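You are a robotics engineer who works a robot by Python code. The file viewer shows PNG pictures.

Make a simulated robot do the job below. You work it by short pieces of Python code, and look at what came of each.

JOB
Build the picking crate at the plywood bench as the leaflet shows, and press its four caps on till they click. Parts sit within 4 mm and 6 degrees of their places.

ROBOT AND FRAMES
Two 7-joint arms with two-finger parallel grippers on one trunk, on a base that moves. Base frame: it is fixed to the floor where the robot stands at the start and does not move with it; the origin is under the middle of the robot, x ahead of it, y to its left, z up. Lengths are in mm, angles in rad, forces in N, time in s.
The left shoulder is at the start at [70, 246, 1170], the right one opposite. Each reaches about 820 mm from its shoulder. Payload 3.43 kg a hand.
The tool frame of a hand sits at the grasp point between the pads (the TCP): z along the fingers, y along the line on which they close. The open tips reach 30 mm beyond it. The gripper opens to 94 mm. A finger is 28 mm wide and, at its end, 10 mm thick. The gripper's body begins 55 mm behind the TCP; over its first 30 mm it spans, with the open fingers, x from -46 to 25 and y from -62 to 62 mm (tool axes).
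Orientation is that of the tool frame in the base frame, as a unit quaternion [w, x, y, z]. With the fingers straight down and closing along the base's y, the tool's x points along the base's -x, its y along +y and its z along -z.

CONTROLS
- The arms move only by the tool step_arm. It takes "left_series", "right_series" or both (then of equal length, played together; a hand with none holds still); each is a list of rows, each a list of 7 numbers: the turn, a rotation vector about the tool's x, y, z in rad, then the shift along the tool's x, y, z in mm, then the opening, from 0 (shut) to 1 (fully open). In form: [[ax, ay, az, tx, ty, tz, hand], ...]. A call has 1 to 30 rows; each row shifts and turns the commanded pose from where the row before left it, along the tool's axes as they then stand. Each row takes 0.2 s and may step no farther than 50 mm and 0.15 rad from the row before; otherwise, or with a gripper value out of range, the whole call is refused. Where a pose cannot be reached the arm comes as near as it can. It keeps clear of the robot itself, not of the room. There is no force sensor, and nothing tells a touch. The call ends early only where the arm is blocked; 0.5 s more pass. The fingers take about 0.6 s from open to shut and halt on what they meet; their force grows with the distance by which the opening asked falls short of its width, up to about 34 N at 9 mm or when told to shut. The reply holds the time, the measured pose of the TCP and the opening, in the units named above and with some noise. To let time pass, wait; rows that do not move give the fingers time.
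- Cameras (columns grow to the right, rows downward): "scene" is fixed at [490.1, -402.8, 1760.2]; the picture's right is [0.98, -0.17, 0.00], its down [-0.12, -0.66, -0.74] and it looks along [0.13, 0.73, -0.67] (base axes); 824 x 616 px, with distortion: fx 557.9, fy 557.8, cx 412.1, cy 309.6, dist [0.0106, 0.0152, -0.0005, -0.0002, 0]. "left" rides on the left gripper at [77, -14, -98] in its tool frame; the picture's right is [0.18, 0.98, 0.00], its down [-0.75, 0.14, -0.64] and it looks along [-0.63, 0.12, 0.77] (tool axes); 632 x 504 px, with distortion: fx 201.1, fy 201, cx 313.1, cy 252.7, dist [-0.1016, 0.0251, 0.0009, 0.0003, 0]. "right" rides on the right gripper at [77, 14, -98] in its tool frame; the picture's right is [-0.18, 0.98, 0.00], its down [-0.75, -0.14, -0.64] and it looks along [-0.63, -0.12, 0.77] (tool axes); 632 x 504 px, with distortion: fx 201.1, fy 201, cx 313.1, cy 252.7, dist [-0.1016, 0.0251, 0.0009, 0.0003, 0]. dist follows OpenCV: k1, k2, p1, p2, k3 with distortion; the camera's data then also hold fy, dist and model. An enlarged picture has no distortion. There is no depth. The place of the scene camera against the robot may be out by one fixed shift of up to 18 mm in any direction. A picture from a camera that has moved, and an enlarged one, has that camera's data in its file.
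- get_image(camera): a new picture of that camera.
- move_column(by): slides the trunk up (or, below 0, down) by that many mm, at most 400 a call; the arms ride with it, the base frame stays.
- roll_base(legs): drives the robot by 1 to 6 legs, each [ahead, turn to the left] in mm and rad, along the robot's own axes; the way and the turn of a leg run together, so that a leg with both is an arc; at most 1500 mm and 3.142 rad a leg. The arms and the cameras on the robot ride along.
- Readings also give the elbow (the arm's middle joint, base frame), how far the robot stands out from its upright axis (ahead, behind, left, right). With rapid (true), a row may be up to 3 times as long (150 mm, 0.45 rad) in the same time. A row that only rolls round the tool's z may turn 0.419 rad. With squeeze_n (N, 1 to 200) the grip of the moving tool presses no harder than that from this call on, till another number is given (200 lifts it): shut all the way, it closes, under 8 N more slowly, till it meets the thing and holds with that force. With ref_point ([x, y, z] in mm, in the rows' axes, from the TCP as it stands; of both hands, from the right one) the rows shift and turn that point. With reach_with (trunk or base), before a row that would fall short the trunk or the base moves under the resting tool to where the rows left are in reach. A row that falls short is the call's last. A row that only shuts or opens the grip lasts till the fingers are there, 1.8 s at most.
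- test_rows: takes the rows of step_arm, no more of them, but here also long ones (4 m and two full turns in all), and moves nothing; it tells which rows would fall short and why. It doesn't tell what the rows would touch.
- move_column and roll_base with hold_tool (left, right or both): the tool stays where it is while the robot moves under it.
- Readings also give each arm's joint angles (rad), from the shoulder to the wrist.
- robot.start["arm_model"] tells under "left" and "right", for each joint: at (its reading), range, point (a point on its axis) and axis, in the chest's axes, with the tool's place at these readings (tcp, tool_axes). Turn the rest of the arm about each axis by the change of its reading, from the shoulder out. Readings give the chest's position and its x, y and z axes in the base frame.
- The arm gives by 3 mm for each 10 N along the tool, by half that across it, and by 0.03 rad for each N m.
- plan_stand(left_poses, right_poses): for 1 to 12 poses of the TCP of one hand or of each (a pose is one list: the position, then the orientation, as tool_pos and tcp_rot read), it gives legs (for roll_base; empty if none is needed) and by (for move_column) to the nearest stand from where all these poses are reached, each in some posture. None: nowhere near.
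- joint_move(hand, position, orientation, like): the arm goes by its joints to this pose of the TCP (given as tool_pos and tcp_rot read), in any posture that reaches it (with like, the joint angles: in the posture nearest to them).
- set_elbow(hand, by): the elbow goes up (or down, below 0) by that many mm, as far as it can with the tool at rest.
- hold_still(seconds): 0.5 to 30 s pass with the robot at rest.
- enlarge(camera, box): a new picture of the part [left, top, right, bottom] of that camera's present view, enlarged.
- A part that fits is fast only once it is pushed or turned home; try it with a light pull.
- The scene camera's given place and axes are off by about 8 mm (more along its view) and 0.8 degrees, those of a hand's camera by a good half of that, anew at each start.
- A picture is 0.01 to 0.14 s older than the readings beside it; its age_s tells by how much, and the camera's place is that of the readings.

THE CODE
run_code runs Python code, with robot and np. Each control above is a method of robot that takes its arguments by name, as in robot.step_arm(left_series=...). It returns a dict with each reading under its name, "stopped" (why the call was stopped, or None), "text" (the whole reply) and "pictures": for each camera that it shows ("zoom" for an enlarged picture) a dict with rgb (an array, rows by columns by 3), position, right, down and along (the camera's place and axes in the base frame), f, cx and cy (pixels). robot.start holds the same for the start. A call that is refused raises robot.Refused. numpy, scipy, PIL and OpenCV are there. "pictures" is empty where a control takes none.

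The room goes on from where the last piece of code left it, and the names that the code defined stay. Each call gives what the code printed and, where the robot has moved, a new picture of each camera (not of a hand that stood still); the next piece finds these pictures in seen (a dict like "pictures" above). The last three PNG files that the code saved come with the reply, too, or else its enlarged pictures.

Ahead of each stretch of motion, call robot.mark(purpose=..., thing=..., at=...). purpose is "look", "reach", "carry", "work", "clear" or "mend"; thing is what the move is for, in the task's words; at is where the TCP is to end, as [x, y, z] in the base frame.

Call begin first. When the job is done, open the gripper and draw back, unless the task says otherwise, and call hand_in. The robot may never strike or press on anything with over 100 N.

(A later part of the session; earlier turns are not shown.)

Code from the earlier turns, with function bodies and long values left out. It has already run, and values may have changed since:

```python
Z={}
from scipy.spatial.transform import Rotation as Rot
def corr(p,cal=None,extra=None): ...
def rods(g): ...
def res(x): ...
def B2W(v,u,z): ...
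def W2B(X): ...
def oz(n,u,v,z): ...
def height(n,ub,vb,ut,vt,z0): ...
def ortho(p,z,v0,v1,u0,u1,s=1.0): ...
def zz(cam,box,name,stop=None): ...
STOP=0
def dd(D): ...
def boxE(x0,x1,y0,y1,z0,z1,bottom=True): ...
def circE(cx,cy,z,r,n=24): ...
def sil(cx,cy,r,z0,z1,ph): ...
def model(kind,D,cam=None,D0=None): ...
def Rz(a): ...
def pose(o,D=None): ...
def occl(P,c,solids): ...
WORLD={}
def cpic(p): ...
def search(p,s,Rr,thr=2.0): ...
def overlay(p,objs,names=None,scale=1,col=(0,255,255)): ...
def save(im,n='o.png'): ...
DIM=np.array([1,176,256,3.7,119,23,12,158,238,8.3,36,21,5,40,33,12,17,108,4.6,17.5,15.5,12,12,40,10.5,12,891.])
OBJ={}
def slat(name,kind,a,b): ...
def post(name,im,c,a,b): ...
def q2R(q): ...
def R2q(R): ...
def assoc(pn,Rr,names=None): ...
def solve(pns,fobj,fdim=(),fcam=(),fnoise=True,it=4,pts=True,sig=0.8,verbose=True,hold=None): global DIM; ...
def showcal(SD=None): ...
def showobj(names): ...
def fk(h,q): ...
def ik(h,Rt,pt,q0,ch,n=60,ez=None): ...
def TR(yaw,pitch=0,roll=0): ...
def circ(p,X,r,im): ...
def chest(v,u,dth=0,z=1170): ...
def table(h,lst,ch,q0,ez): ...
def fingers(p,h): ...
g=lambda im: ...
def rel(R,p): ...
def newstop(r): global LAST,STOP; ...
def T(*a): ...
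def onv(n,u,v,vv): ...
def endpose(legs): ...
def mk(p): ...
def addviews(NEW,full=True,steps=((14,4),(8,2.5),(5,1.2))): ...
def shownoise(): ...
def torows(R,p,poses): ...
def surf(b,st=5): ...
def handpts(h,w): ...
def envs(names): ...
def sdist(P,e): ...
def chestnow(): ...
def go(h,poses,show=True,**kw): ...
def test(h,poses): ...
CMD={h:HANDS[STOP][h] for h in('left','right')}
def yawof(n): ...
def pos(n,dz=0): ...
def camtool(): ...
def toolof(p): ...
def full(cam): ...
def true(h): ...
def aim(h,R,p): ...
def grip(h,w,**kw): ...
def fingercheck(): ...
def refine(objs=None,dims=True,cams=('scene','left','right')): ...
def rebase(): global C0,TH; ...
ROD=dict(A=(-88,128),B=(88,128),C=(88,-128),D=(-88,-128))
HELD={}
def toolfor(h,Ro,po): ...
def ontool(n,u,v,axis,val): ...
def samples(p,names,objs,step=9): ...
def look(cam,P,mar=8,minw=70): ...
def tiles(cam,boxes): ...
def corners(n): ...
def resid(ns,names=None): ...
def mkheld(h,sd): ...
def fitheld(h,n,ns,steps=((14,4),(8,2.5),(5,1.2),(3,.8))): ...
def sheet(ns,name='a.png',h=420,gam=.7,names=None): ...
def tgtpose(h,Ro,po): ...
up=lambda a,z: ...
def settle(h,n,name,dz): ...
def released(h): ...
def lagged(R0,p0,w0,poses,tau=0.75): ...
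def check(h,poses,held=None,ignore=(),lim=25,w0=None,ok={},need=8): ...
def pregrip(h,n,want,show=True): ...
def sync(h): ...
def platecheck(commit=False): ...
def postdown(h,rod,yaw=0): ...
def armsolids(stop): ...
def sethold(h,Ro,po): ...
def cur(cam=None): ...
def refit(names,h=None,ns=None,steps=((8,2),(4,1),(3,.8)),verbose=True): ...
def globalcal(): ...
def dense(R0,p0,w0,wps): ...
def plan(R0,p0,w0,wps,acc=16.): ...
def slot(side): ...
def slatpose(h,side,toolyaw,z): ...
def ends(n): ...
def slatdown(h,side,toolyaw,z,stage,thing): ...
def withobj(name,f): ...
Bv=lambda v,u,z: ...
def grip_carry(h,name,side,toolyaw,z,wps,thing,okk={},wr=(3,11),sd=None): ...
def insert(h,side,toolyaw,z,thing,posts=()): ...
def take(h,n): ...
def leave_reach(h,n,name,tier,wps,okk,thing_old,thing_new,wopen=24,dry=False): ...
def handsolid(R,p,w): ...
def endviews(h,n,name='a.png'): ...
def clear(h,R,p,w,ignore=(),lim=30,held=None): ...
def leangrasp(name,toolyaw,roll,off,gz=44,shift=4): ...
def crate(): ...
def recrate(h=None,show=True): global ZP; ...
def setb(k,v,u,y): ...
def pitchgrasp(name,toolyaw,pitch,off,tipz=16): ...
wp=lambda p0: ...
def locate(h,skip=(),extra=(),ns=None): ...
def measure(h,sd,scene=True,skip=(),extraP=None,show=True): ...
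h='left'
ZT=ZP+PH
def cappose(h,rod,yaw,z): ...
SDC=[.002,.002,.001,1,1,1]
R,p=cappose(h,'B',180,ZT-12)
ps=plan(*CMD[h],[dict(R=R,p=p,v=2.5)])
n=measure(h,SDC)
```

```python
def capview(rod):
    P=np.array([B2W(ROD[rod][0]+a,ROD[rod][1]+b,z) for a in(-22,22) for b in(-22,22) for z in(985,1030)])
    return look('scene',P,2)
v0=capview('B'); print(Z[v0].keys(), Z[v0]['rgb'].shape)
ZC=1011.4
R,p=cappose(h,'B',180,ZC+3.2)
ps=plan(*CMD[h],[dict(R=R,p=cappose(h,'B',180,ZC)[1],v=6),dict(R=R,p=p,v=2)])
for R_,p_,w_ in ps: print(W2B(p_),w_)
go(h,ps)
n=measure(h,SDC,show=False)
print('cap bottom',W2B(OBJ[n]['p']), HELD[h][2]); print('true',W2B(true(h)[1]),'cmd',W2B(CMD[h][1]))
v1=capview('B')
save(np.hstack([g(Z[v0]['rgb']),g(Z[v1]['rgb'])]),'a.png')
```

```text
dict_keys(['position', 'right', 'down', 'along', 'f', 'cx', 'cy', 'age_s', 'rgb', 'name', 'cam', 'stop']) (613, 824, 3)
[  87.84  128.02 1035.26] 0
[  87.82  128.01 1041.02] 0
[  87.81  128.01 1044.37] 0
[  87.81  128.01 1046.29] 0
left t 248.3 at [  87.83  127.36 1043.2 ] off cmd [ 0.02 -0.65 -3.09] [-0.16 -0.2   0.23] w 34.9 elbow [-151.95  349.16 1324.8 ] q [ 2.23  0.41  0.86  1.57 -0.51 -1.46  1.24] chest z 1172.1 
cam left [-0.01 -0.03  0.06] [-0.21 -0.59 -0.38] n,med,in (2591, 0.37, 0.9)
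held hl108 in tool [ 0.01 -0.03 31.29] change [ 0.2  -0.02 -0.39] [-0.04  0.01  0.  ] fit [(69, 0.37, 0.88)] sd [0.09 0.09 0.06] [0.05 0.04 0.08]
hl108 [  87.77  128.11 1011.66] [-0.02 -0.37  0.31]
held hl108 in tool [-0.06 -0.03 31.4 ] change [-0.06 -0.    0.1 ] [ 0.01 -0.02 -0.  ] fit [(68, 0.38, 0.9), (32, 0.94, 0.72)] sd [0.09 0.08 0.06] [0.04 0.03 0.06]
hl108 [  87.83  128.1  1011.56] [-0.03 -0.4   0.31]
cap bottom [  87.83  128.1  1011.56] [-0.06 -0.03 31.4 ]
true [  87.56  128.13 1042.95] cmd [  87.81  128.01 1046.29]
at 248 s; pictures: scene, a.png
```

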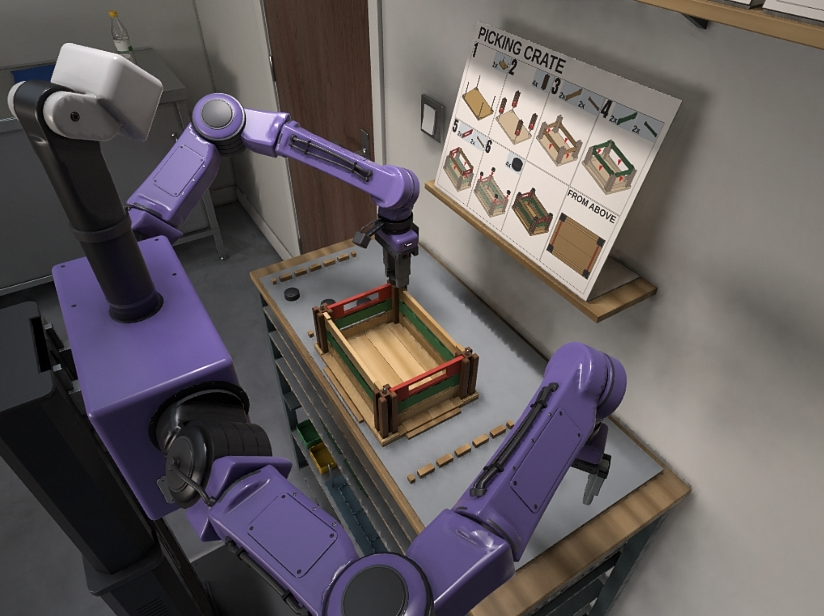

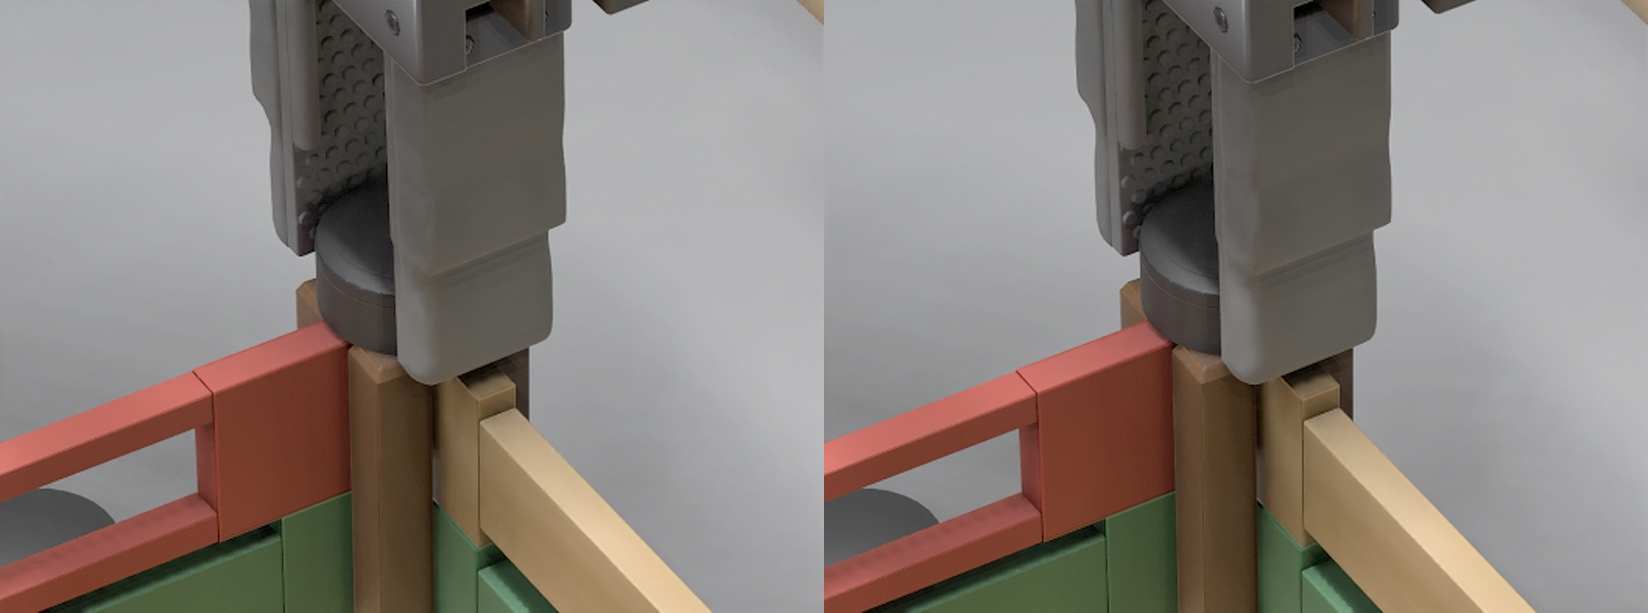

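```python
print(WORLD[STOP])
for c in ['C1','C2','C3']: print(c,W2B(pos(c,0)))
settle(h,n,'CB',ZC-DIM[-1]); print(OBJ['CB'])
R0,p0,w0=CMD[h]
pn=B2W(88,128,ZC+31.5)
G=(TR(90),pos('C3',32)); gv=W2B(G[1])
wps=[dict(R=TR(180),p=B2W(87.8,128,1072),w=56,v=22,b=8),dict(R=TR(135),p=B2W(66,190,1078),v=30,b=15),dict(R=TR(90),p=B2W(gv[0],gv[1]+3,1030),v=30,b=15),dict(R=TR(90),p=B2W(gv[0],gv[1],gv[2]+24),v=35)]
ps=plan(TR(180),pn,56,wps)
for R_,p_,w_ in ps: print(W2B(p_),w_, np.round(np.degrees(Rot.from_matrix(TR(180).T@R_).as_rotvec()),1))
```

```text
['C1', 'C2', 'C3', 'plate', 'K1', 'K2', 'K3', 'K4', 'PA', 'PB', 'PC', 'PD', 'T1left', 'T1right', 'T1far', 'T1near', 'T2left', 'T2right', 'T2near', 'T2far', 'T3left', 'T3right', 'T3far', 'T3near', 'hl108']
C1 [-82.46 339.28 890.11]
C2 [-26.   254.75 890.11]
C3 [ 48.25 215.68 890.11]
{'kind': 'cap', 'q': array([632.13, 526.5 ,   0.38]), 'dz': np.float64(121.286553073905)}
[  87.94  128.   1052.14] 56 [0. 0. 0.]
[  87.6   128.6  1070.31] 56 [0.  0.  0.4]
[  85.26  135.22 1072.7 ] 56 [0.  0.  5.2]
[  82.6   142.78 1073.43] 56 [ 0.   0.  10.7]
[  79.95  150.33 1074.16] 56 [ 0.   0.  16.2]
[  77.29  157.89 1074.89] 56 [ 0.   0.  21.7]
[  74.63  165.44 1075.62] 56 [ 0.   0.  27.2]
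[  71.98  173.   1076.35] 56 [ 0.   0.  32.7]
[  69.32  180.55 1077.09] 56 [ 0.   0.  38.1]
[  66.68  187.96 1077.58] 56 [ 0.   0.  43.6]
[  64.38  192.62 1073.62] 56 [ 0.   0.  49.1]
[  62.22  196.11 1067.77] 56 [ 0.   0.  54.6]
[  60.05  199.61 1061.92] 56 [ 0.   0.  60.1]
[  57.89  203.1  1056.07] 56 [ 0.   0.  65.6]
[  55.73  206.6  1050.22] 56 [ 0.  0. 71.]
[  53.57  210.09 1044.37] 56 [ 0.   0.  76.5]
[  51.4   213.58 1038.52] 56 [ 0.  0. 82.]
[  49.25  217.07 1032.63] 56 [ 0.   0.  87.5]
[  48.25  218.05 1012.53] 56 [ 0.  0. 90.]
[ 48.25 216.86 979.23] 56 [ 0.  0. 90.]
[ 48.25 216.01 955.35] 56 [ 0.  0. 90.]
[ 48.25 215.68 946.11] 56 [ 0.  0. 90.]
at 248 s; pictures: none, as the robot has not moved
```

```python
W0=list(WORLD[STOP]); WORLD[STOP]=[k for k in W0 if not k.startswith('h')]+['CB']
Hs=HELD.pop(h)
try:
    print(check(h,ps+plan(TR(90),ps[-1][1],56,[dict(R=G[0],p=G[1],v=12)]),ok={('finger','CB'):2,('finger','T3left'):2,('finger','PB'):2,('finger','T3far'):2,('finger','K2'):3,('finger','C3'):3}))
except Exception as e: print('ERR',e)
HELD[h]=Hs; WORLD[STOP]=W0
print(test(h,ps))
```

```text
left 25 rows; ik err 0.0 q end [ 1.84  0.84  1.07  1.82 -1.05 -1.46 -0.23] | near: [(-1.6, 'finger', 'mat', 24), (2.8, 'finger', 'CB', 0), (4.8, 'finger', 'C3', 27), (5.7, 'finger', 'K2', 27), (6.4, 'finger', 'T3far', 0), (9.0, 'finger', 'PB', 0), (17.0, 'finger', 'plate', 0), (17.2, 'finger', 'C2', 24), (17.8, 'finger', 'T3left', 0), (22.1, 'body', 'CB', 22), (23.8, 'body', 'PB', 27)]
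ERR too near: [(-1.6, 'finger', 'mat', 24)] ik 0.0
test: every row is in reach
None
at 248 s; pictures: scene
```

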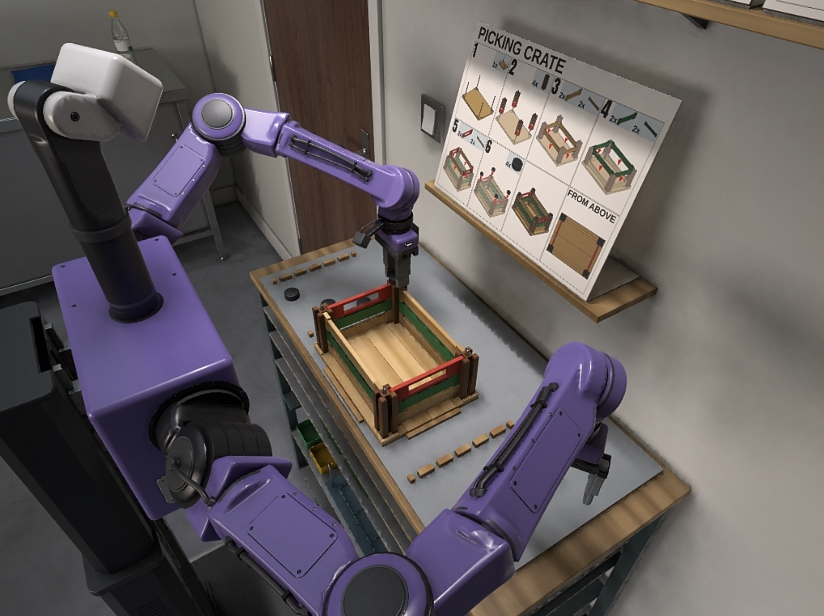

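```python
robot.mark(purpose='clear',thing='cap',at=[float(x) for x in B2W(87.8,128,1072)])
go(h,[(TR(180),pn,0),(TR(180),pn,56),(TR(180),pn,56)])
released(h)
check(h,ps,ok={('finger','CB'):2,('finger','T3left'):2,('finger','PB'):2,('finger','T3far'):2,('finger','K2'):3,('finger','C3'):3})
robot.mark(purpose='reach',thing='cap',at=[float(x) for x in G[1]])
go(h,ps)
e=pregrip(h,'C3',(G[0],ps[-1][1]))
```

```text
left t 249.2 at [  87.88  127.77 1042.7 ] off cmd [-0.12 -0.23 -0.2 ] [-0.16 -0.2   0.23] w 55.7 elbow [-151.92  347.86 1324.1 ] q [ 2.23  0.41  0.86  1.56 -0.51 -1.46  1.24] chest z 1172.6 
left 22 rows; ik err 0.0 q end [ 1.89  0.85  1.08  1.83 -0.98 -1.52 -0.22] | near: [(9.0, 'finger', 'T3far', 0), (10.1, 'finger', 'CB', 0), (13.5, 'finger', 'C3', 21), (15.5, 'finger', 'PB', 0), (16.0, 'finger', 'K2', 21), (23.0, 'body', 'CB', 21), (24.3, 'finger', 'plate', 5)]
left t 254.3 at [ 48.56 216.3  946.1 ] off cmd [ 0.31  0.63 -0.01] [-0.25 -0.03  0.37] w 55.7 elbow [-175.9   451.31 1226.7 ] q [ 1.9   0.85  1.08  1.83 -0.97 -1.52 -0.22] chest z 1170.6 
cam left [-0.19 -0.07 -0.07] [0.62 0.88 1.53] n,med,in (801, 0.58, 0.83)
true-want in tool [ 0.05 -0.36 -0.46] [-0.22 -0.46 -0.42] (203, 0.7, 0.79)
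at 254 s; pictures: scene, left, a.png
```

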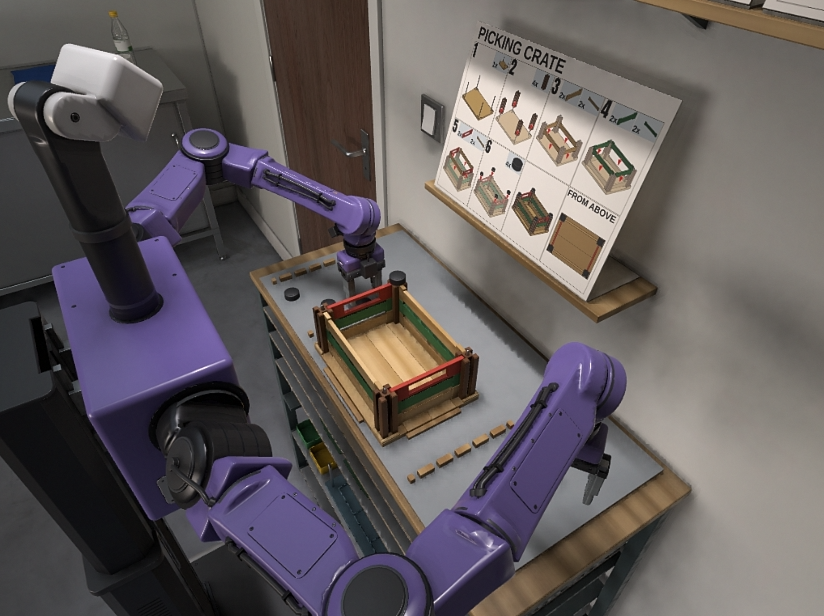

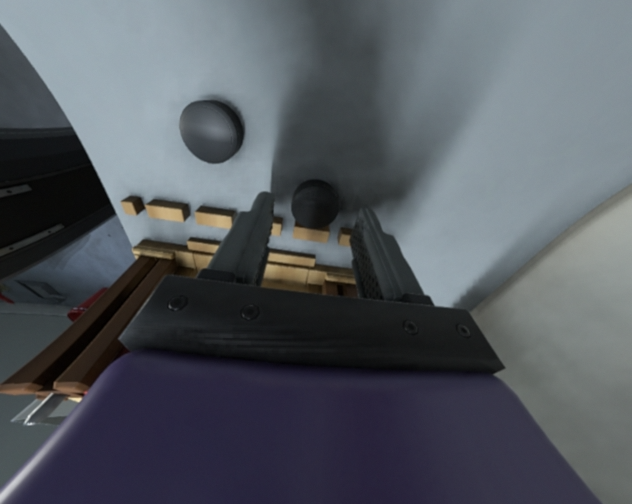

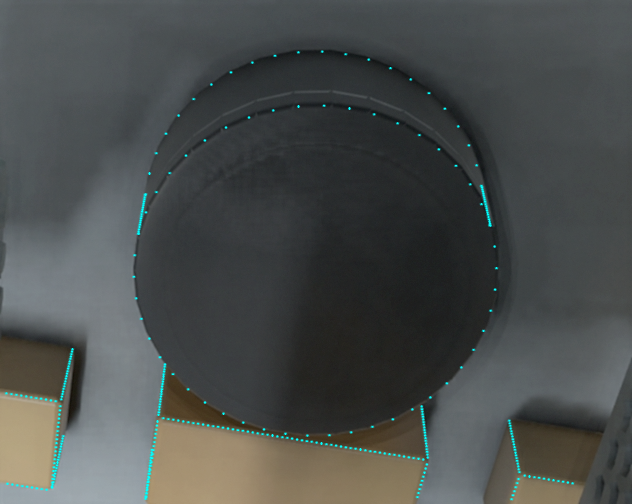

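```python
sync(h)
ps=plan(*CMD[h],[dict(R=G[0],p=G[1],w=56,v=12)])
check(h,ps,ok={('finger','mat'):-2,('finger','K2'):3,('finger','C3'):3})
go(h,ps)
print(grip(h,0))
locate(h,skip=['C3']); sync(h); take(h,'C3'); WORLD[STOP].remove('C3'); print(HELD[h])
n=measure(h,SDC,scene=False,show=False)
vb=capview('B')
sheet([look(h,corners(n)),vb],h=504)
```

```text
left 3 rows; ik err 0.0 q end [ 1.85  0.83  1.07  1.81 -1.03 -1.48 -0.24] | near: [(2.0, 'finger', 'mat', 2), (4.8, 'finger', 'C3', 1), (5.6, 'finger', 'K2', 1), (18.7, 'finger', 'C2', 5), (21.7, 'body', 'CB', 2), (23.5, 'body', 'PB', 2)]
left t 255.4 at [ 49.05 215.36 922.5 ] off cmd [ 0.8  -0.32  0.39] [ 0.51  0.07 -0.11] w 55.7 elbow [-168.5   444.73 1218.4 ] q [ 1.85  0.82  1.06  1.81 -1.03 -1.48 -0.23] chest z 1170.6 
left t 256.3 at [ 49.29 215.16 922.2 ] off cmd [ 1.04 -0.52  0.09] [ 0.51  0.07 -0.11] w 35.2 elbow [-168.5   444.73 1218.4 ] q [ 1.85  0.82  1.06  1.81 -1.03 -1.48 -0.23] chest z 1170.6 
35.2
cam left [-0.09 -0.09 -0.09] [0.31 0.49 0.58] n,med,in (391, 0.46, 0.85)
['cap', array([[-0.37,  0.93,  0.01],
       [ 0.93,  0.37,  0.  ],
       [-0.  ,  0.01, -1.  ]]), array([ 0.61, -0.21, 31.54])]
cam left [-0.09 -0.08 -0.09] [0.3  0.47 0.58] n,med,in (389, 0.46, 0.85)
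held hl112 in tool [ 0.91  0.   31.34] change [ 0.3   0.21 -0.2 ] [ 0.   -0.09 -0.  ] fit [(72, 0.6, 0.86)] sd [0.08 0.09 0.06] [0.04 0.05 0.09]
hl112 [ 48.47 215.98 890.31] [ -0.09  -0.03 -21.55]
at 256 s; pictures: scene, left, a.png
```

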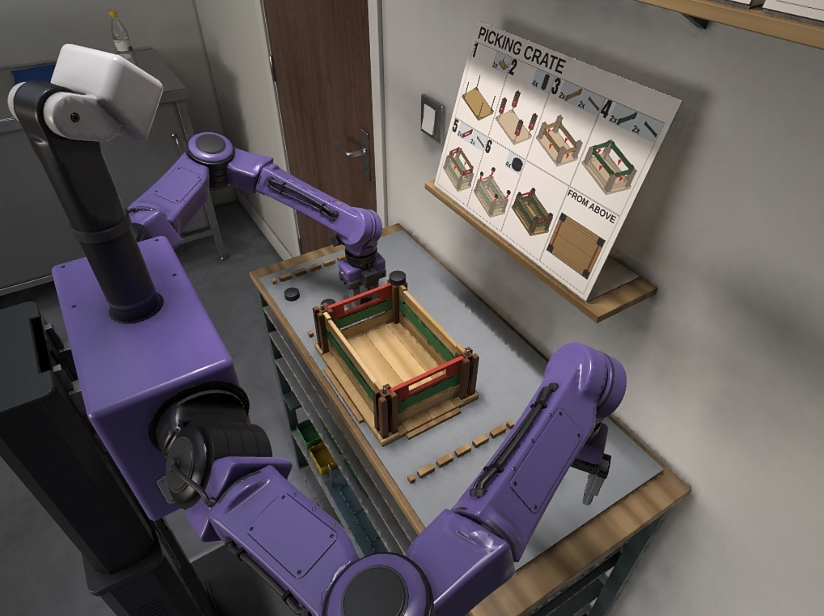

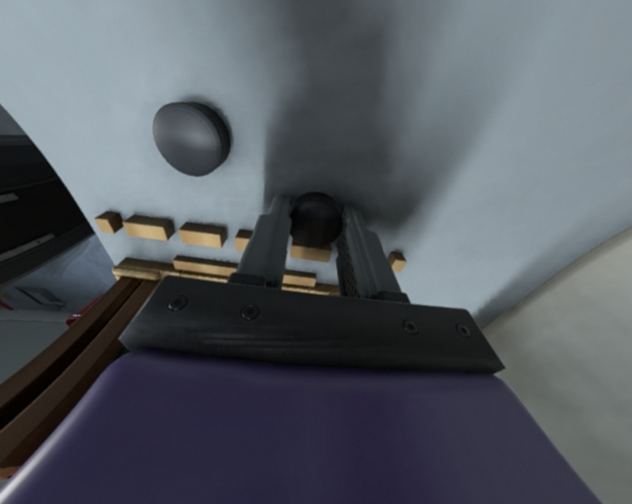

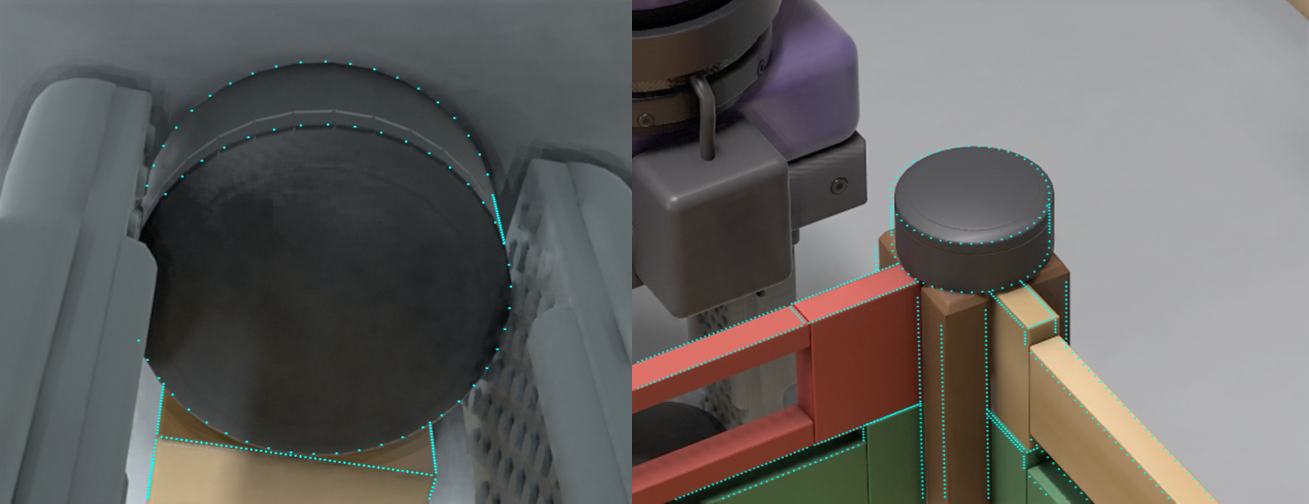

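```python
def carryplan(h,rod,yaw,zup=1078,via=None):
    R0,p0,w0=CMD[h]; a=W2B(p0); R,p=cappose(h,rod,yaw,1027.5); b=W2B(p)
    wps=[dict(R=R0,p=B2W(a[0],a[1]+2,a[2]+25),v=18,b=5)]+(via or [dict(R=R0,p=B2W(a[0],a[1],zup),v=40,b=35)])+[dict(R=R,p=B2W(b[0],b[1],zup),v=42,b=16),dict(R=R,p=p,v=12)]
    return plan(R0,p0,w0,wps),p
ps,p=carryplan(h,'C',90)
for R_,p_,w_ in ps: print(W2B(p_),w_)
try: check(h,ps,held=HELD[h],ok={('finger','mat'):-2,('finger','K2'):3,('held','mat'):-2,('held','K2'):0.5,('held','plate'):3})
except Exception as e: print('ERR',e)
test(h,ps)
```

```text
[ 48.39 215.62 930.85] 0
[ 48.39 216.8  948.05] 0
[ 48.39 216.47 973.81] 0
[  48.39  215.9  1011.13] 0
[  48.43  215.04 1049.09] 0
[  50.05  200.59 1073.53] 0
[  54.13  165.07 1078.  ] 0
[  58.73  125.18 1078.  ] 0
[  63.32   85.29 1078.  ] 0
[  67.92   45.39 1078.  ] 0
[  72.51    5.5  1078.  ] 0
[  77.11  -34.4  1078.  ] 0
[  81.71  -74.29 1078.  ] 0
[  85.64 -108.47 1078.  ] 0
[  87.5  -124.58 1074.34] 0
[  87.95 -128.49 1066.77] 0
[  88.   -128.91 1058.84] 0
left 17 rows; ik err 0.0 q end [ 1.9  -0.33  1.23  0.71 -0.44 -1.86 -0.02] | near: [(-2.6, 'held', 'K2', 0), (5.1, 'held', 'mat', 0), (5.5, 'finger', 'K2', 0), (6.3, 'finger', 'mat', 0), (6.5, 'held', 'plate', 16), (16.2, 'finger', 'plate', 16), (17.1, 'held', 'PC', 16), (17.7, 'held', 'T3far', 16), (17.8, 'held', 'T3right', 16), (17.9, 'held', 'CB', 7), (19.2, 'finger', 'T3right', 16), (19.6, 'finger', 'CB', 7)]
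ERR too near: [(-2.6, 'held', 'K2', 0)] ik 0.0
test: every row is in reach
at 256 s; pictures: scene
```

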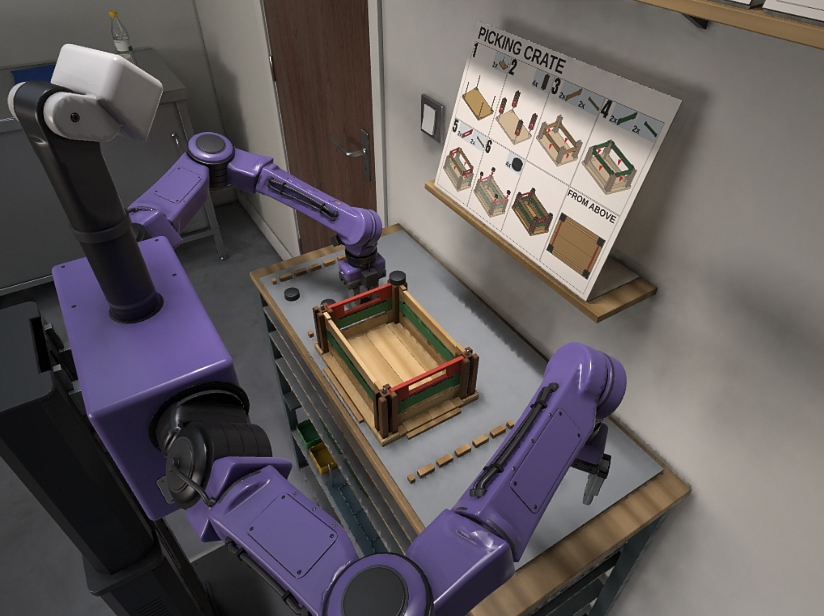

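```python
print([j['range'] for j in robot.start['arm_model']['left']['joints']] if 'joints' in robot.start['arm_model']['left'] else robot.start['arm_model']['left'].keys())
HELD[h][1]=np.diag([-1.,1,-1])
ps,p=carryplan(h,'C',90)
check(h,ps,held=HELD[h],ok={('finger','mat'):-2,('finger','K2'):3,('held','mat'):-2,('held','K2'):0.5,('held','plate'):3})
robot.mark(purpose='carry',thing='cap',at=[float(x) for x in cappose(h,'C',90,ZC)[1]])
go(h,ps)
n=measure(h,SDC)
print('cap bottom',W2B(OBJ[n]['p']), HELD[h][2]); print('true',W2B(true(h)[1]),'cmd',W2B(CMD[h][1]))
```

```text
dict_keys(['at', 'range', 'point', 'axis', 'slides', 'tcp', 'tool_axes'])
left 17 rows; ik err 0.0 q end [ 1.9  -0.33  1.23  0.71 -0.44 -1.86 -0.02] | near: [(2.6, 'held', 'K2', 0), (5.0, 'held', 'mat', 0), (5.5, 'finger', 'K2', 0), (6.3, 'finger', 'mat', 0), (6.5, 'held', 'plate', 16), (16.2, 'finger', 'plate', 16), (17.2, 'held', 'PC', 16), (17.5, 'held', 'CB', 7), (17.8, 'held', 'T3far', 16), (17.8, 'held', 'T3right', 16), (19.2, 'finger', 'T3right', 16), (19.6, 'finger', 'CB', 7)]
left t 260.3 at [  88.43 -128.88 1058.3 ] off cmd [ 0.43  0.03 -0.54] [ 0.25  0.03 -0.21] w 35.2 elbow [-123.5   129.12 1250.4 ] q [ 1.9  -0.33  1.21  0.71 -0.43 -1.85 -0.03] chest z 1172.4 
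cam left [-0.05 -0.04 -0.14] [ 0.76 -0.74  1.04] n,med,in (2107, 0.47, 0.83)
held hl113 in tool [ 1.16 -0.06 30.9 ] change [ 0.25 -0.06 -0.44] [ 0.02 -0.23  0.  ] fit [(73, 0.35, 0.97)] sd [0.08 0.09 0.06] [0.03 0.04 0.08]
hl113 [  86.97 -127.73 1027.11] [ -0.06  -0.15 -90.09]
held hl113 in tool [ 0.62  0.28 31.92] change [-0.55  0.34  1.02] [0.02 0.05 0.  ] fit [(73, 0.86, 0.56), (43, 0.66, 0.86)] sd [0.09 0.09 0.06] [0.03 0.03 0.03]
hl113 [  87.31 -128.28 1026.09] [ -0.07  -0.09 -90.09]
cap bottom [  87.31 -128.28 1026.09] [ 0.62  0.28 31.92]
true [  87.05 -128.94 1058.01] cmd [  88.   -128.91 1058.84]
at 260 s; pictures: scene, left, a.png
```

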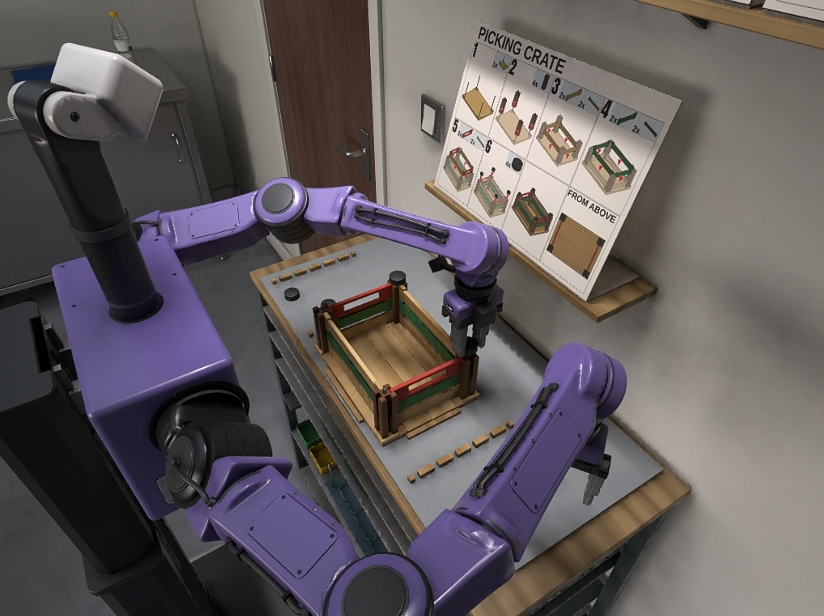

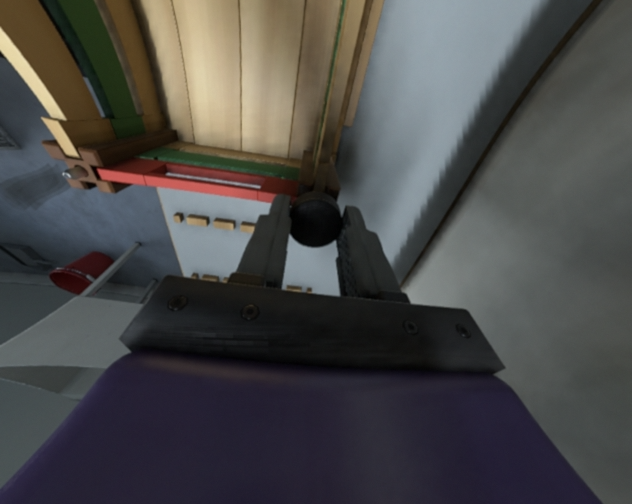

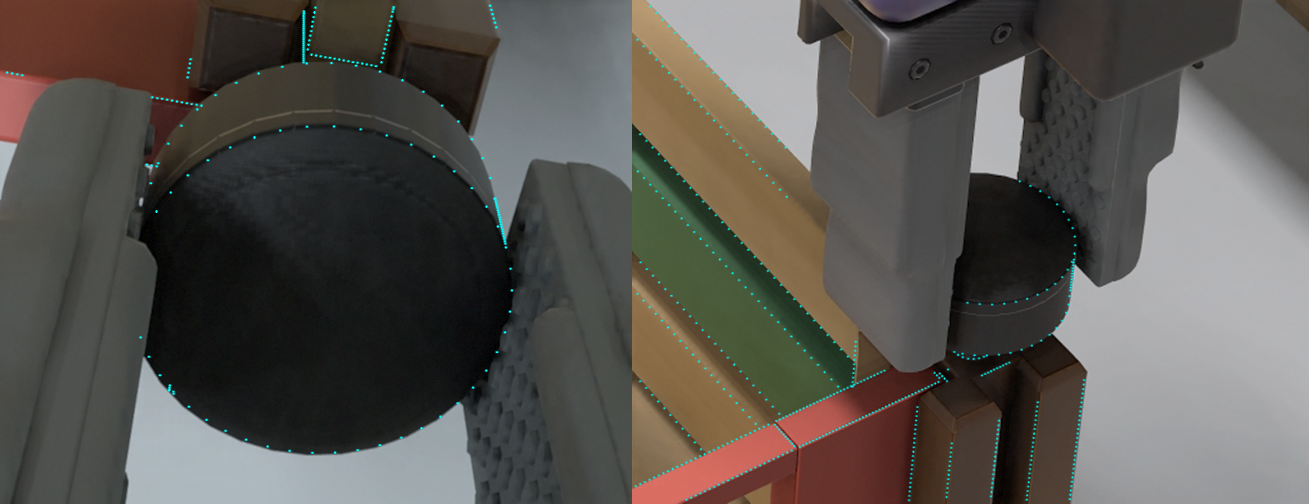

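```python
HELD[h][2]=np.array([0.9,0.1,31.4]); rod,yaw='C',90
sync(h)
R,p=cappose(h,rod,yaw,ZC)
ps=plan(*CMD[h],[dict(R=R,p=cappose(h,rod,yaw,1024)[1],v=3),dict(R=R,p=p,v=3.5)])
go(h,ps)
Hk=HELD[h][2].copy()
n=measure(h,SDC)
print('cap bottom',W2B(OBJ[n]['p']), HELD[h][2]); print('true',W2B(true(h)[1]),'cmd',W2B(CMD[h][1]))
```

```text
left t 261.5 at [  89.29 -129.44 1043.4 ] off cmd [ 1.39 -0.54  0.6 ] [ 0.28  0.19 -0.21] w 35.2 elbow [-121.38  132.59 1243.4 ] q [ 1.88 -0.34  1.2   0.71 -0.45 -1.82 -0.04] chest z 1172.4 
cam left [-0.02 -0.01 -0.07] [0.37 0.45 1.92] n,med,in (2109, 0.44, 0.81)
held hl114 in tool [ 1.13 -0.05 30.92] change [ 0.23 -0.15 -0.48] [-0.   -0.16 -0.  ] fit [(72, 0.36, 0.94)] sd [0.08 0.09 0.06] [0.03 0.04 0.08]
hl114 [  88.5  -127.77 1013.12] [ -0.15  -0.3  -90.1 ]
held hl114 in tool [ 0.65  0.25 31.77] change [-0.48  0.29  0.85] [0.06 0.01 0.  ] fit [(73, 0.57, 0.63), (42, 0.64, 0.71)] sd [0.08 0.09 0.06] [0.03 0.03 0.03]
hl114 [  88.79 -128.24 1012.27] [ -0.21  -0.29 -90.1 ]
cap bottom [  88.79 -128.24 1012.27] [ 0.65  0.25 31.77]
true [  88.61 -128.91 1044.04] cmd [  87.9 -128.9 1042.8]
at 262 s; pictures: scene, left, a.png
```

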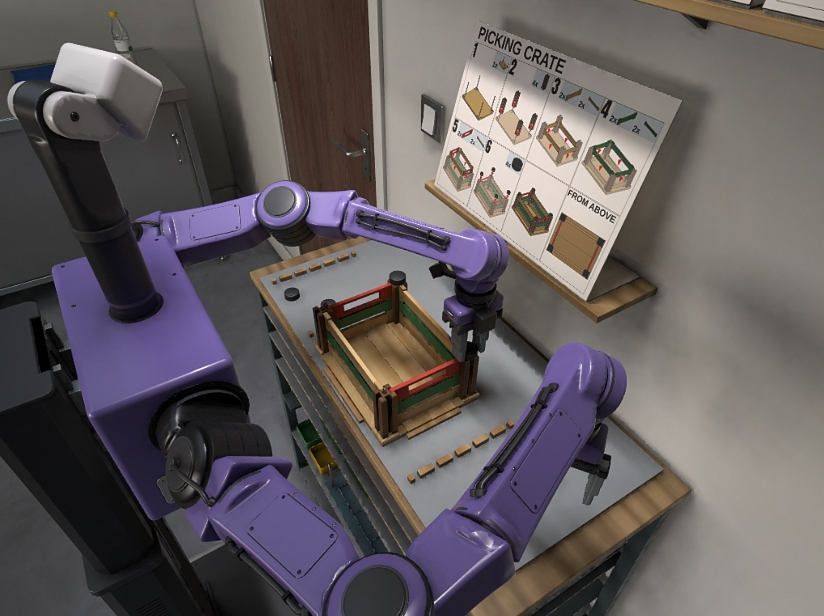

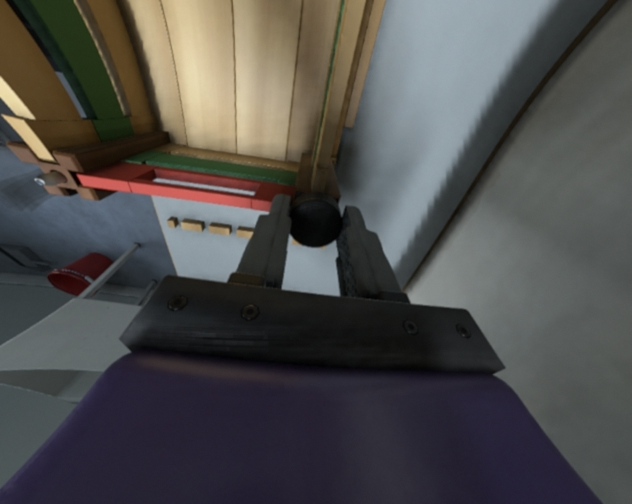

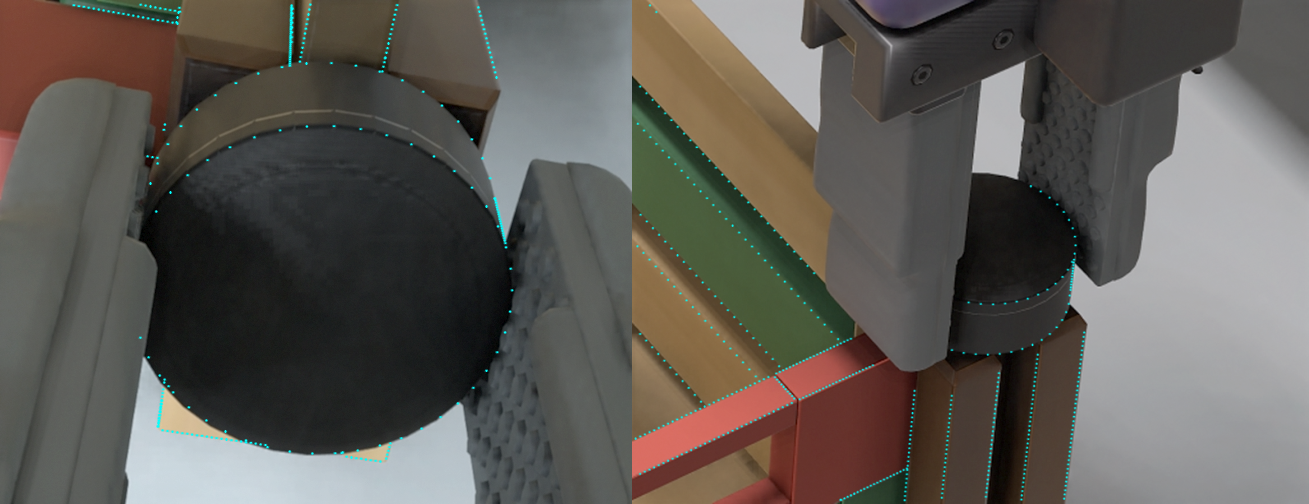

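```python
def presspull(h,rod,yaw,over=12,pull=3.2,lat=(0,0)):
    R,p=cappose(h,rod,yaw,ZC); p=p+Bv(lat[0],lat[1],0); dz=np.array([0,0,1.])
    robot.mark(purpose='work',thing='cap',at=[float(x) for x in p])
    ps=plan(*CMD[h],[dict(R=R,p=p-over*dz,v=3)])
    go(h,ps)
    locate(h); a=W2B(true(h)[1]); print('pressed: true',a,'cmd',W2B(CMD[h][1]))
    ps=plan(*CMD[h],[dict(R=R,p=p,v=6),dict(R=R,p=p+pull*dz,v=2)])
    go(h,ps)
    locate(h); b=W2B(true(h)[1]); print('pulled: true',b,'cmd',W2B(CMD[h][1]))
    return p
HELD[h][2]=Hk.copy()
pn=presspull(h,rod,yaw)
n=measure(h,SDC)
print('cap bottom',W2B(OBJ[n]['p']), HELD[h][2])
```

```text
left t 262.8 at [  88.04 -129.05 1043.  ] off cmd [ 0.14 -0.15 12.2 ] [-0.06 -0.32 -0.11] w 35.2 elbow [-122.85  127.79 1243.8 ] q [ 1.88 -0.33  1.19  0.72 -0.46 -1.8  -0.05] chest z 1171.9 
cam left [-0.09 -0.05 -0.15] [ 0.49 -0.99  0.24] n,med,in (2064, 0.48, 0.8)
pressed: true [  87.98 -128.66 1042.47] cmd [  87.9 -128.9 1030.8]
left t 264.1 at [  89.16 -129.49 1043.7 ] off cmd [ 1.26 -0.59 -2.3 ] [ 0.22 -0.13  0.05] w 35.2 elbow [-121.28  131.47 1238.3 ] q [ 1.86 -0.33  1.23  0.72 -0.49 -1.83 -0.02] chest z 1173.2 
cam left [-0.11 -0.   -0.1 ] [-2.09 -0.14  0.4 ] n,med,in (2080, 0.52, 0.8)
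pulled: true [  88.06 -128.56 1042.69] cmd [  87.9 -128.9 1046. ]
cam left [-0.11  0.   -0.09] [-2.11 -0.12  0.41] n,med,in (2086, 0.53, 0.79)
held hl116 in tool [ 1.07 -0.05 30.96] change [ 0.17 -0.15 -0.44] [ 0.04 -0.01  0.  ] fit [(72, 0.35, 0.94)] sd [0.08 0.09 0.06] [0.04 0.04 0.08]
hl116 [  88.15 -127.48 1011.74] [  0.14  -0.29 -90.02]
held hl116 in tool [ 0.88  0.02 31.31] change [-0.19  0.07  0.35] [-0.08 -0.07 -0.  ] fit [(74, 0.58, 0.91), (29, 0.92, 0.55)] sd [0.08 0.09 0.06] [0.03 0.03 0.04]
hl116 [  88.22 -127.67 1011.39] [  0.22  -0.35 -90.02]
cap bottom [  88.22 -127.67 1011.39] [ 0.88  0.02 31.31]
at 264 s; pictures: scene, a.png
```

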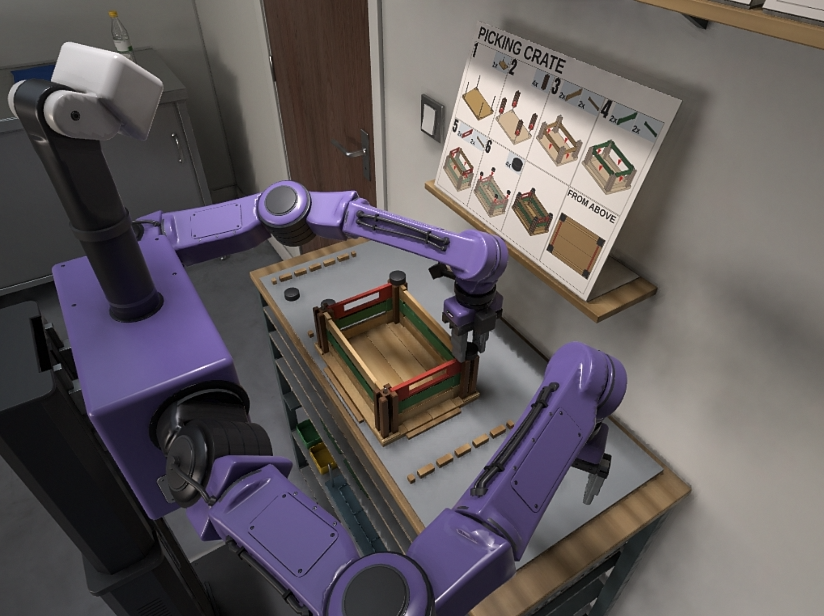

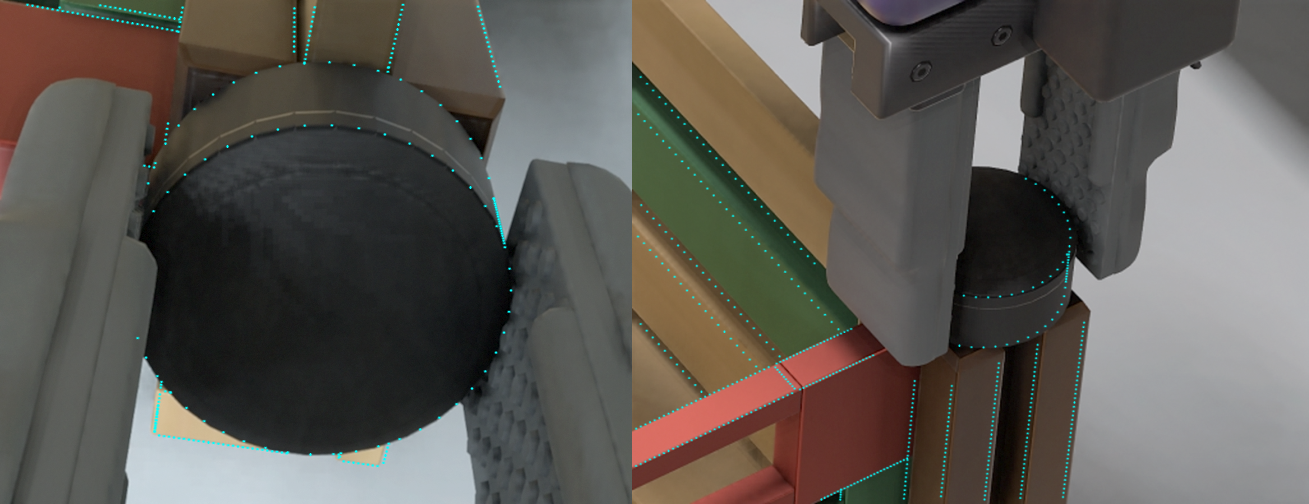

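```python
def release_and_reach(h,n,name,yaw,pn,nxt,yaw2,zup=1088):
    settle(h,n,name,ZC-DIM[-1]); R=TR(yaw); a=W2B(pn)
    G=(TR(yaw2),pos(nxt,32)); gv=W2B(G[1])
    wps=[dict(R=R,p=B2W(a[0],a[1],zup),w=56,v=24,b=12),dict(R=G[0],p=B2W(gv[0],gv[1],zup),v=42,b=45),dict(R=G[0],p=B2W(gv[0],gv[1],gv[2]+24),v=38)]
    ps=plan(R,pn,56,wps)
    W0=list(WORLD[STOP]); WORLD[STOP]=[k for k in W0 if not k.startswith('h')]+[name]; Hs=HELD.pop(h); C0=CMD[h]; CMD[h]=(R,pn,56)
    try:
        check(h,ps,ok={('finger',name):2,('finger','T3left'):5,('finger','T3right'):5,('finger','T3near'):5,('finger','T3far'):5,('finger','P'+name[1]):5})
    finally:
        HELD[h]=Hs; WORLD[STOP]=W0; CMD[h]=C0
    test(h,ps)
    robot.mark(purpose='clear',thing='cap',at=[float(x) for x in B2W(a[0],a[1],zup)])
    go(h,[(R,pn,0),(R,pn,56),(R,pn,56)])
    released(h)
    robot.mark(purpose='reach',thing='cap',at=[float(x) for x in G[1]])
    go(h,ps)
    pregrip(h,nxt,(G[0],ps[-1][1]))
    return G
G=release_and_reach(h,n,'CC',90,pn,'C2',90)
```

```text
left 18 rows; ik err 0.0 q end [ 1.98  1.13  1.01  2.14 -1.07 -1.58 -0.15] | near: [(7.7, 'finger', 'T3right', 0), (10.2, 'finger', 'CC', 1), (12.8, 'finger', 'C2', 17), (14.9, 'finger', 'PC', 0), (24.4, 'finger', 'plate', 0), (24.8, 'finger', 'T3far', 0)]
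test: every row is in reach
left t 265.0 at [  89.51 -129.96 1043.6 ] off cmd [ 1.61 -1.06  0.8 ] [ 0.22 -0.13 -0.11] w 55.7 elbow [-118.99  129.38 1240.8 ] q [ 1.86 -0.33  1.23  0.72 -0.49 -1.83 -0.03] chest z 1173.4 
left t 269.2 at [-23.65 254.51 946.7 ] off cmd [ 2.35 -0.24  0.59] [ 0.16 -0.03 -0.11] w 55.7 elbow [-238.28  500.25 1217.1 ] q [ 1.96  1.12  1.02  2.13 -1.06 -1.58 -0.16] chest z 1174.3 
cam left [-0.01 -0.14  0.02] [0.7  0.14 0.72] n,med,in (405, 0.46, 0.86)
true-want in tool [ 0.7   1.35 -0.94] [-0.04  0.07  0.13] (202, 0.59, 0.8)
at 269 s; pictures: scene, left, a.png
```

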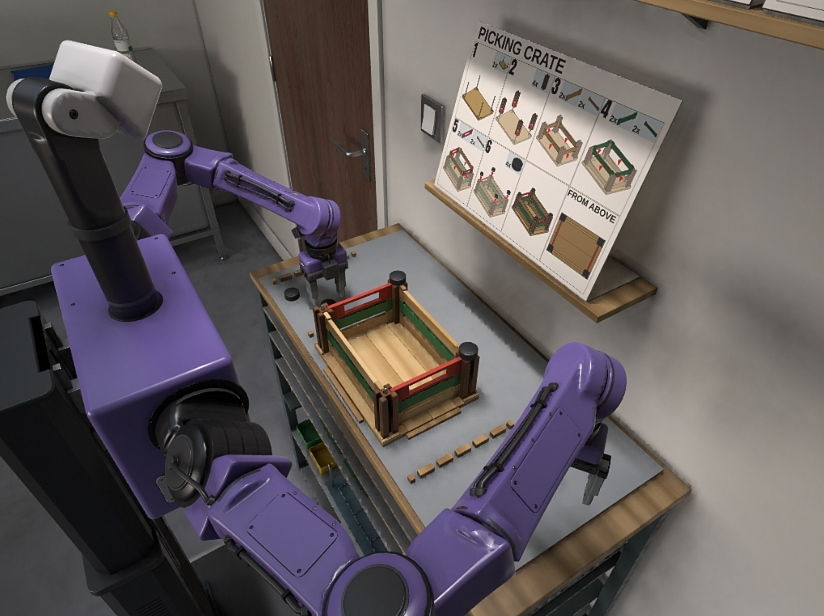

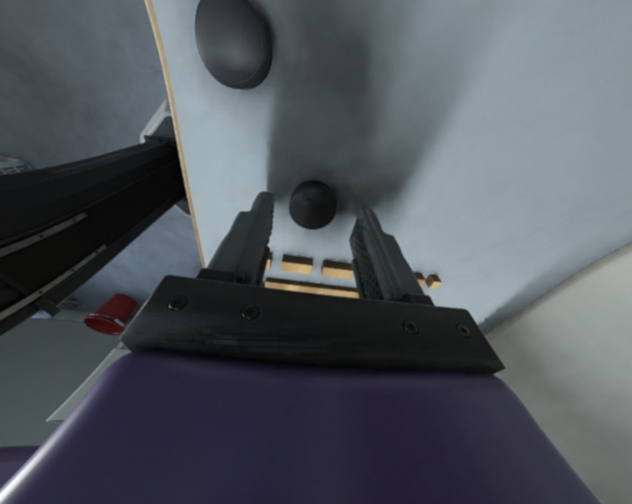

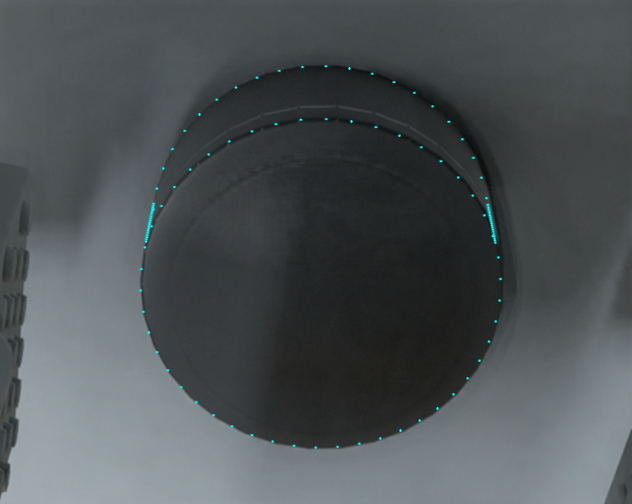

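```python
def pickcap(h,name,G):
    sync(h)
    ps=plan(*CMD[h],[dict(R=G[0],p=G[1],w=56,v=12)])
    check(h,ps,ok={('finger','mat'):-2,('finger',name):3})
    go(h,ps)
    print(grip(h,0))
    locate(h,skip=[name]); sync(h); take(h,name); WORLD[STOP].remove(name); HELD[h][1]=np.diag([-1.,1,-1]); print(HELD[h][2])
    return measure(h,SDC,scene=False,show=False)
n=pickcap(h,'C2',G)
vb=capview('C')
sheet([look(h,corners(n)),vb],h=504)
ps,p=carryplan(h,'D',90)
try: check(h,ps,held=HELD[h],ok={('finger','mat'):-2,('held','mat'):-2,('held','plate'):3})
except Exception as e: print('ERR',e)
test(h,ps)
```

```text
left 3 rows; ik err 0.0 q end [ 1.91  1.12  1.01  2.12 -1.13 -1.52 -0.17] | near: [(2.0, 'finger', 'mat', 2), (4.3, 'finger', 'C2', 1)]
left t 270.2 at [-26.1  253.75 923.  ] off cmd [-0.1  -1.    0.89] [ 0.16 -0.03  0.05] w 55.7 elbow [-233.02  499.14 1209.5 ] q [ 1.92  1.11  1.    2.12 -1.13 -1.51 -0.17] chest z 1174.3 
left t 271.1 at [-25.95 253.59 922.7 ] off cmd [ 0.05 -1.16  0.59] [ 0.16 -0.03  0.05] w 34.8 elbow [-232.32  496.28 1211.6 ] q [ 1.92  1.11  1.    2.12 -1.13 -1.51 -0.17] chest z 1174.3 
34.8
cam left [-0.13 -0.05  0.03] [-0.41 -0.81 -1.17] n,med,in (115, 0.42, 0.91)
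[ 0.31  0.29 32.6 ]
cam left [-0.22  0.05  0.03] [-0.71 -1.11 -1.16] n,med,in (114, 0.4, 0.91)
held hl120 in tool [ 0.9  -0.04 31.75] change [ 0.59 -0.33 -0.85] [ 0.06 -0.1  -0.  ] fit [(71, 0.49, 0.93)] sd [0.09 0.09 0.06] [0.04 0.04 0.08]
hl120 [-26.39 255.37 890.87] [  0.16  -0.17 -90.03]
left 18 rows; ik err 0.0 q end [ 2.14 -0.09  1.32  1.58 -0.53 -1.55  0.4 ] | near: [(5.6, 'held', 'mat', 0), (6.4, 'held', 'plate', 17), (7.3, 'finger', 'mat', 0), (16.2, 'finger', 'plate', 17), (17.0, 'held', 'PD', 17), (17.7, 'held', 'T3near', 17), (17.7, 'held', 'T3right', 17), (19.5, 'finger', 'T3right', 17), (20.9, 'finger', 'PD', 17), (23.2, 'finger', 'T3near', 17)]
test: every row is in reach
at 271 s; pictures: scene, left, a.png
```

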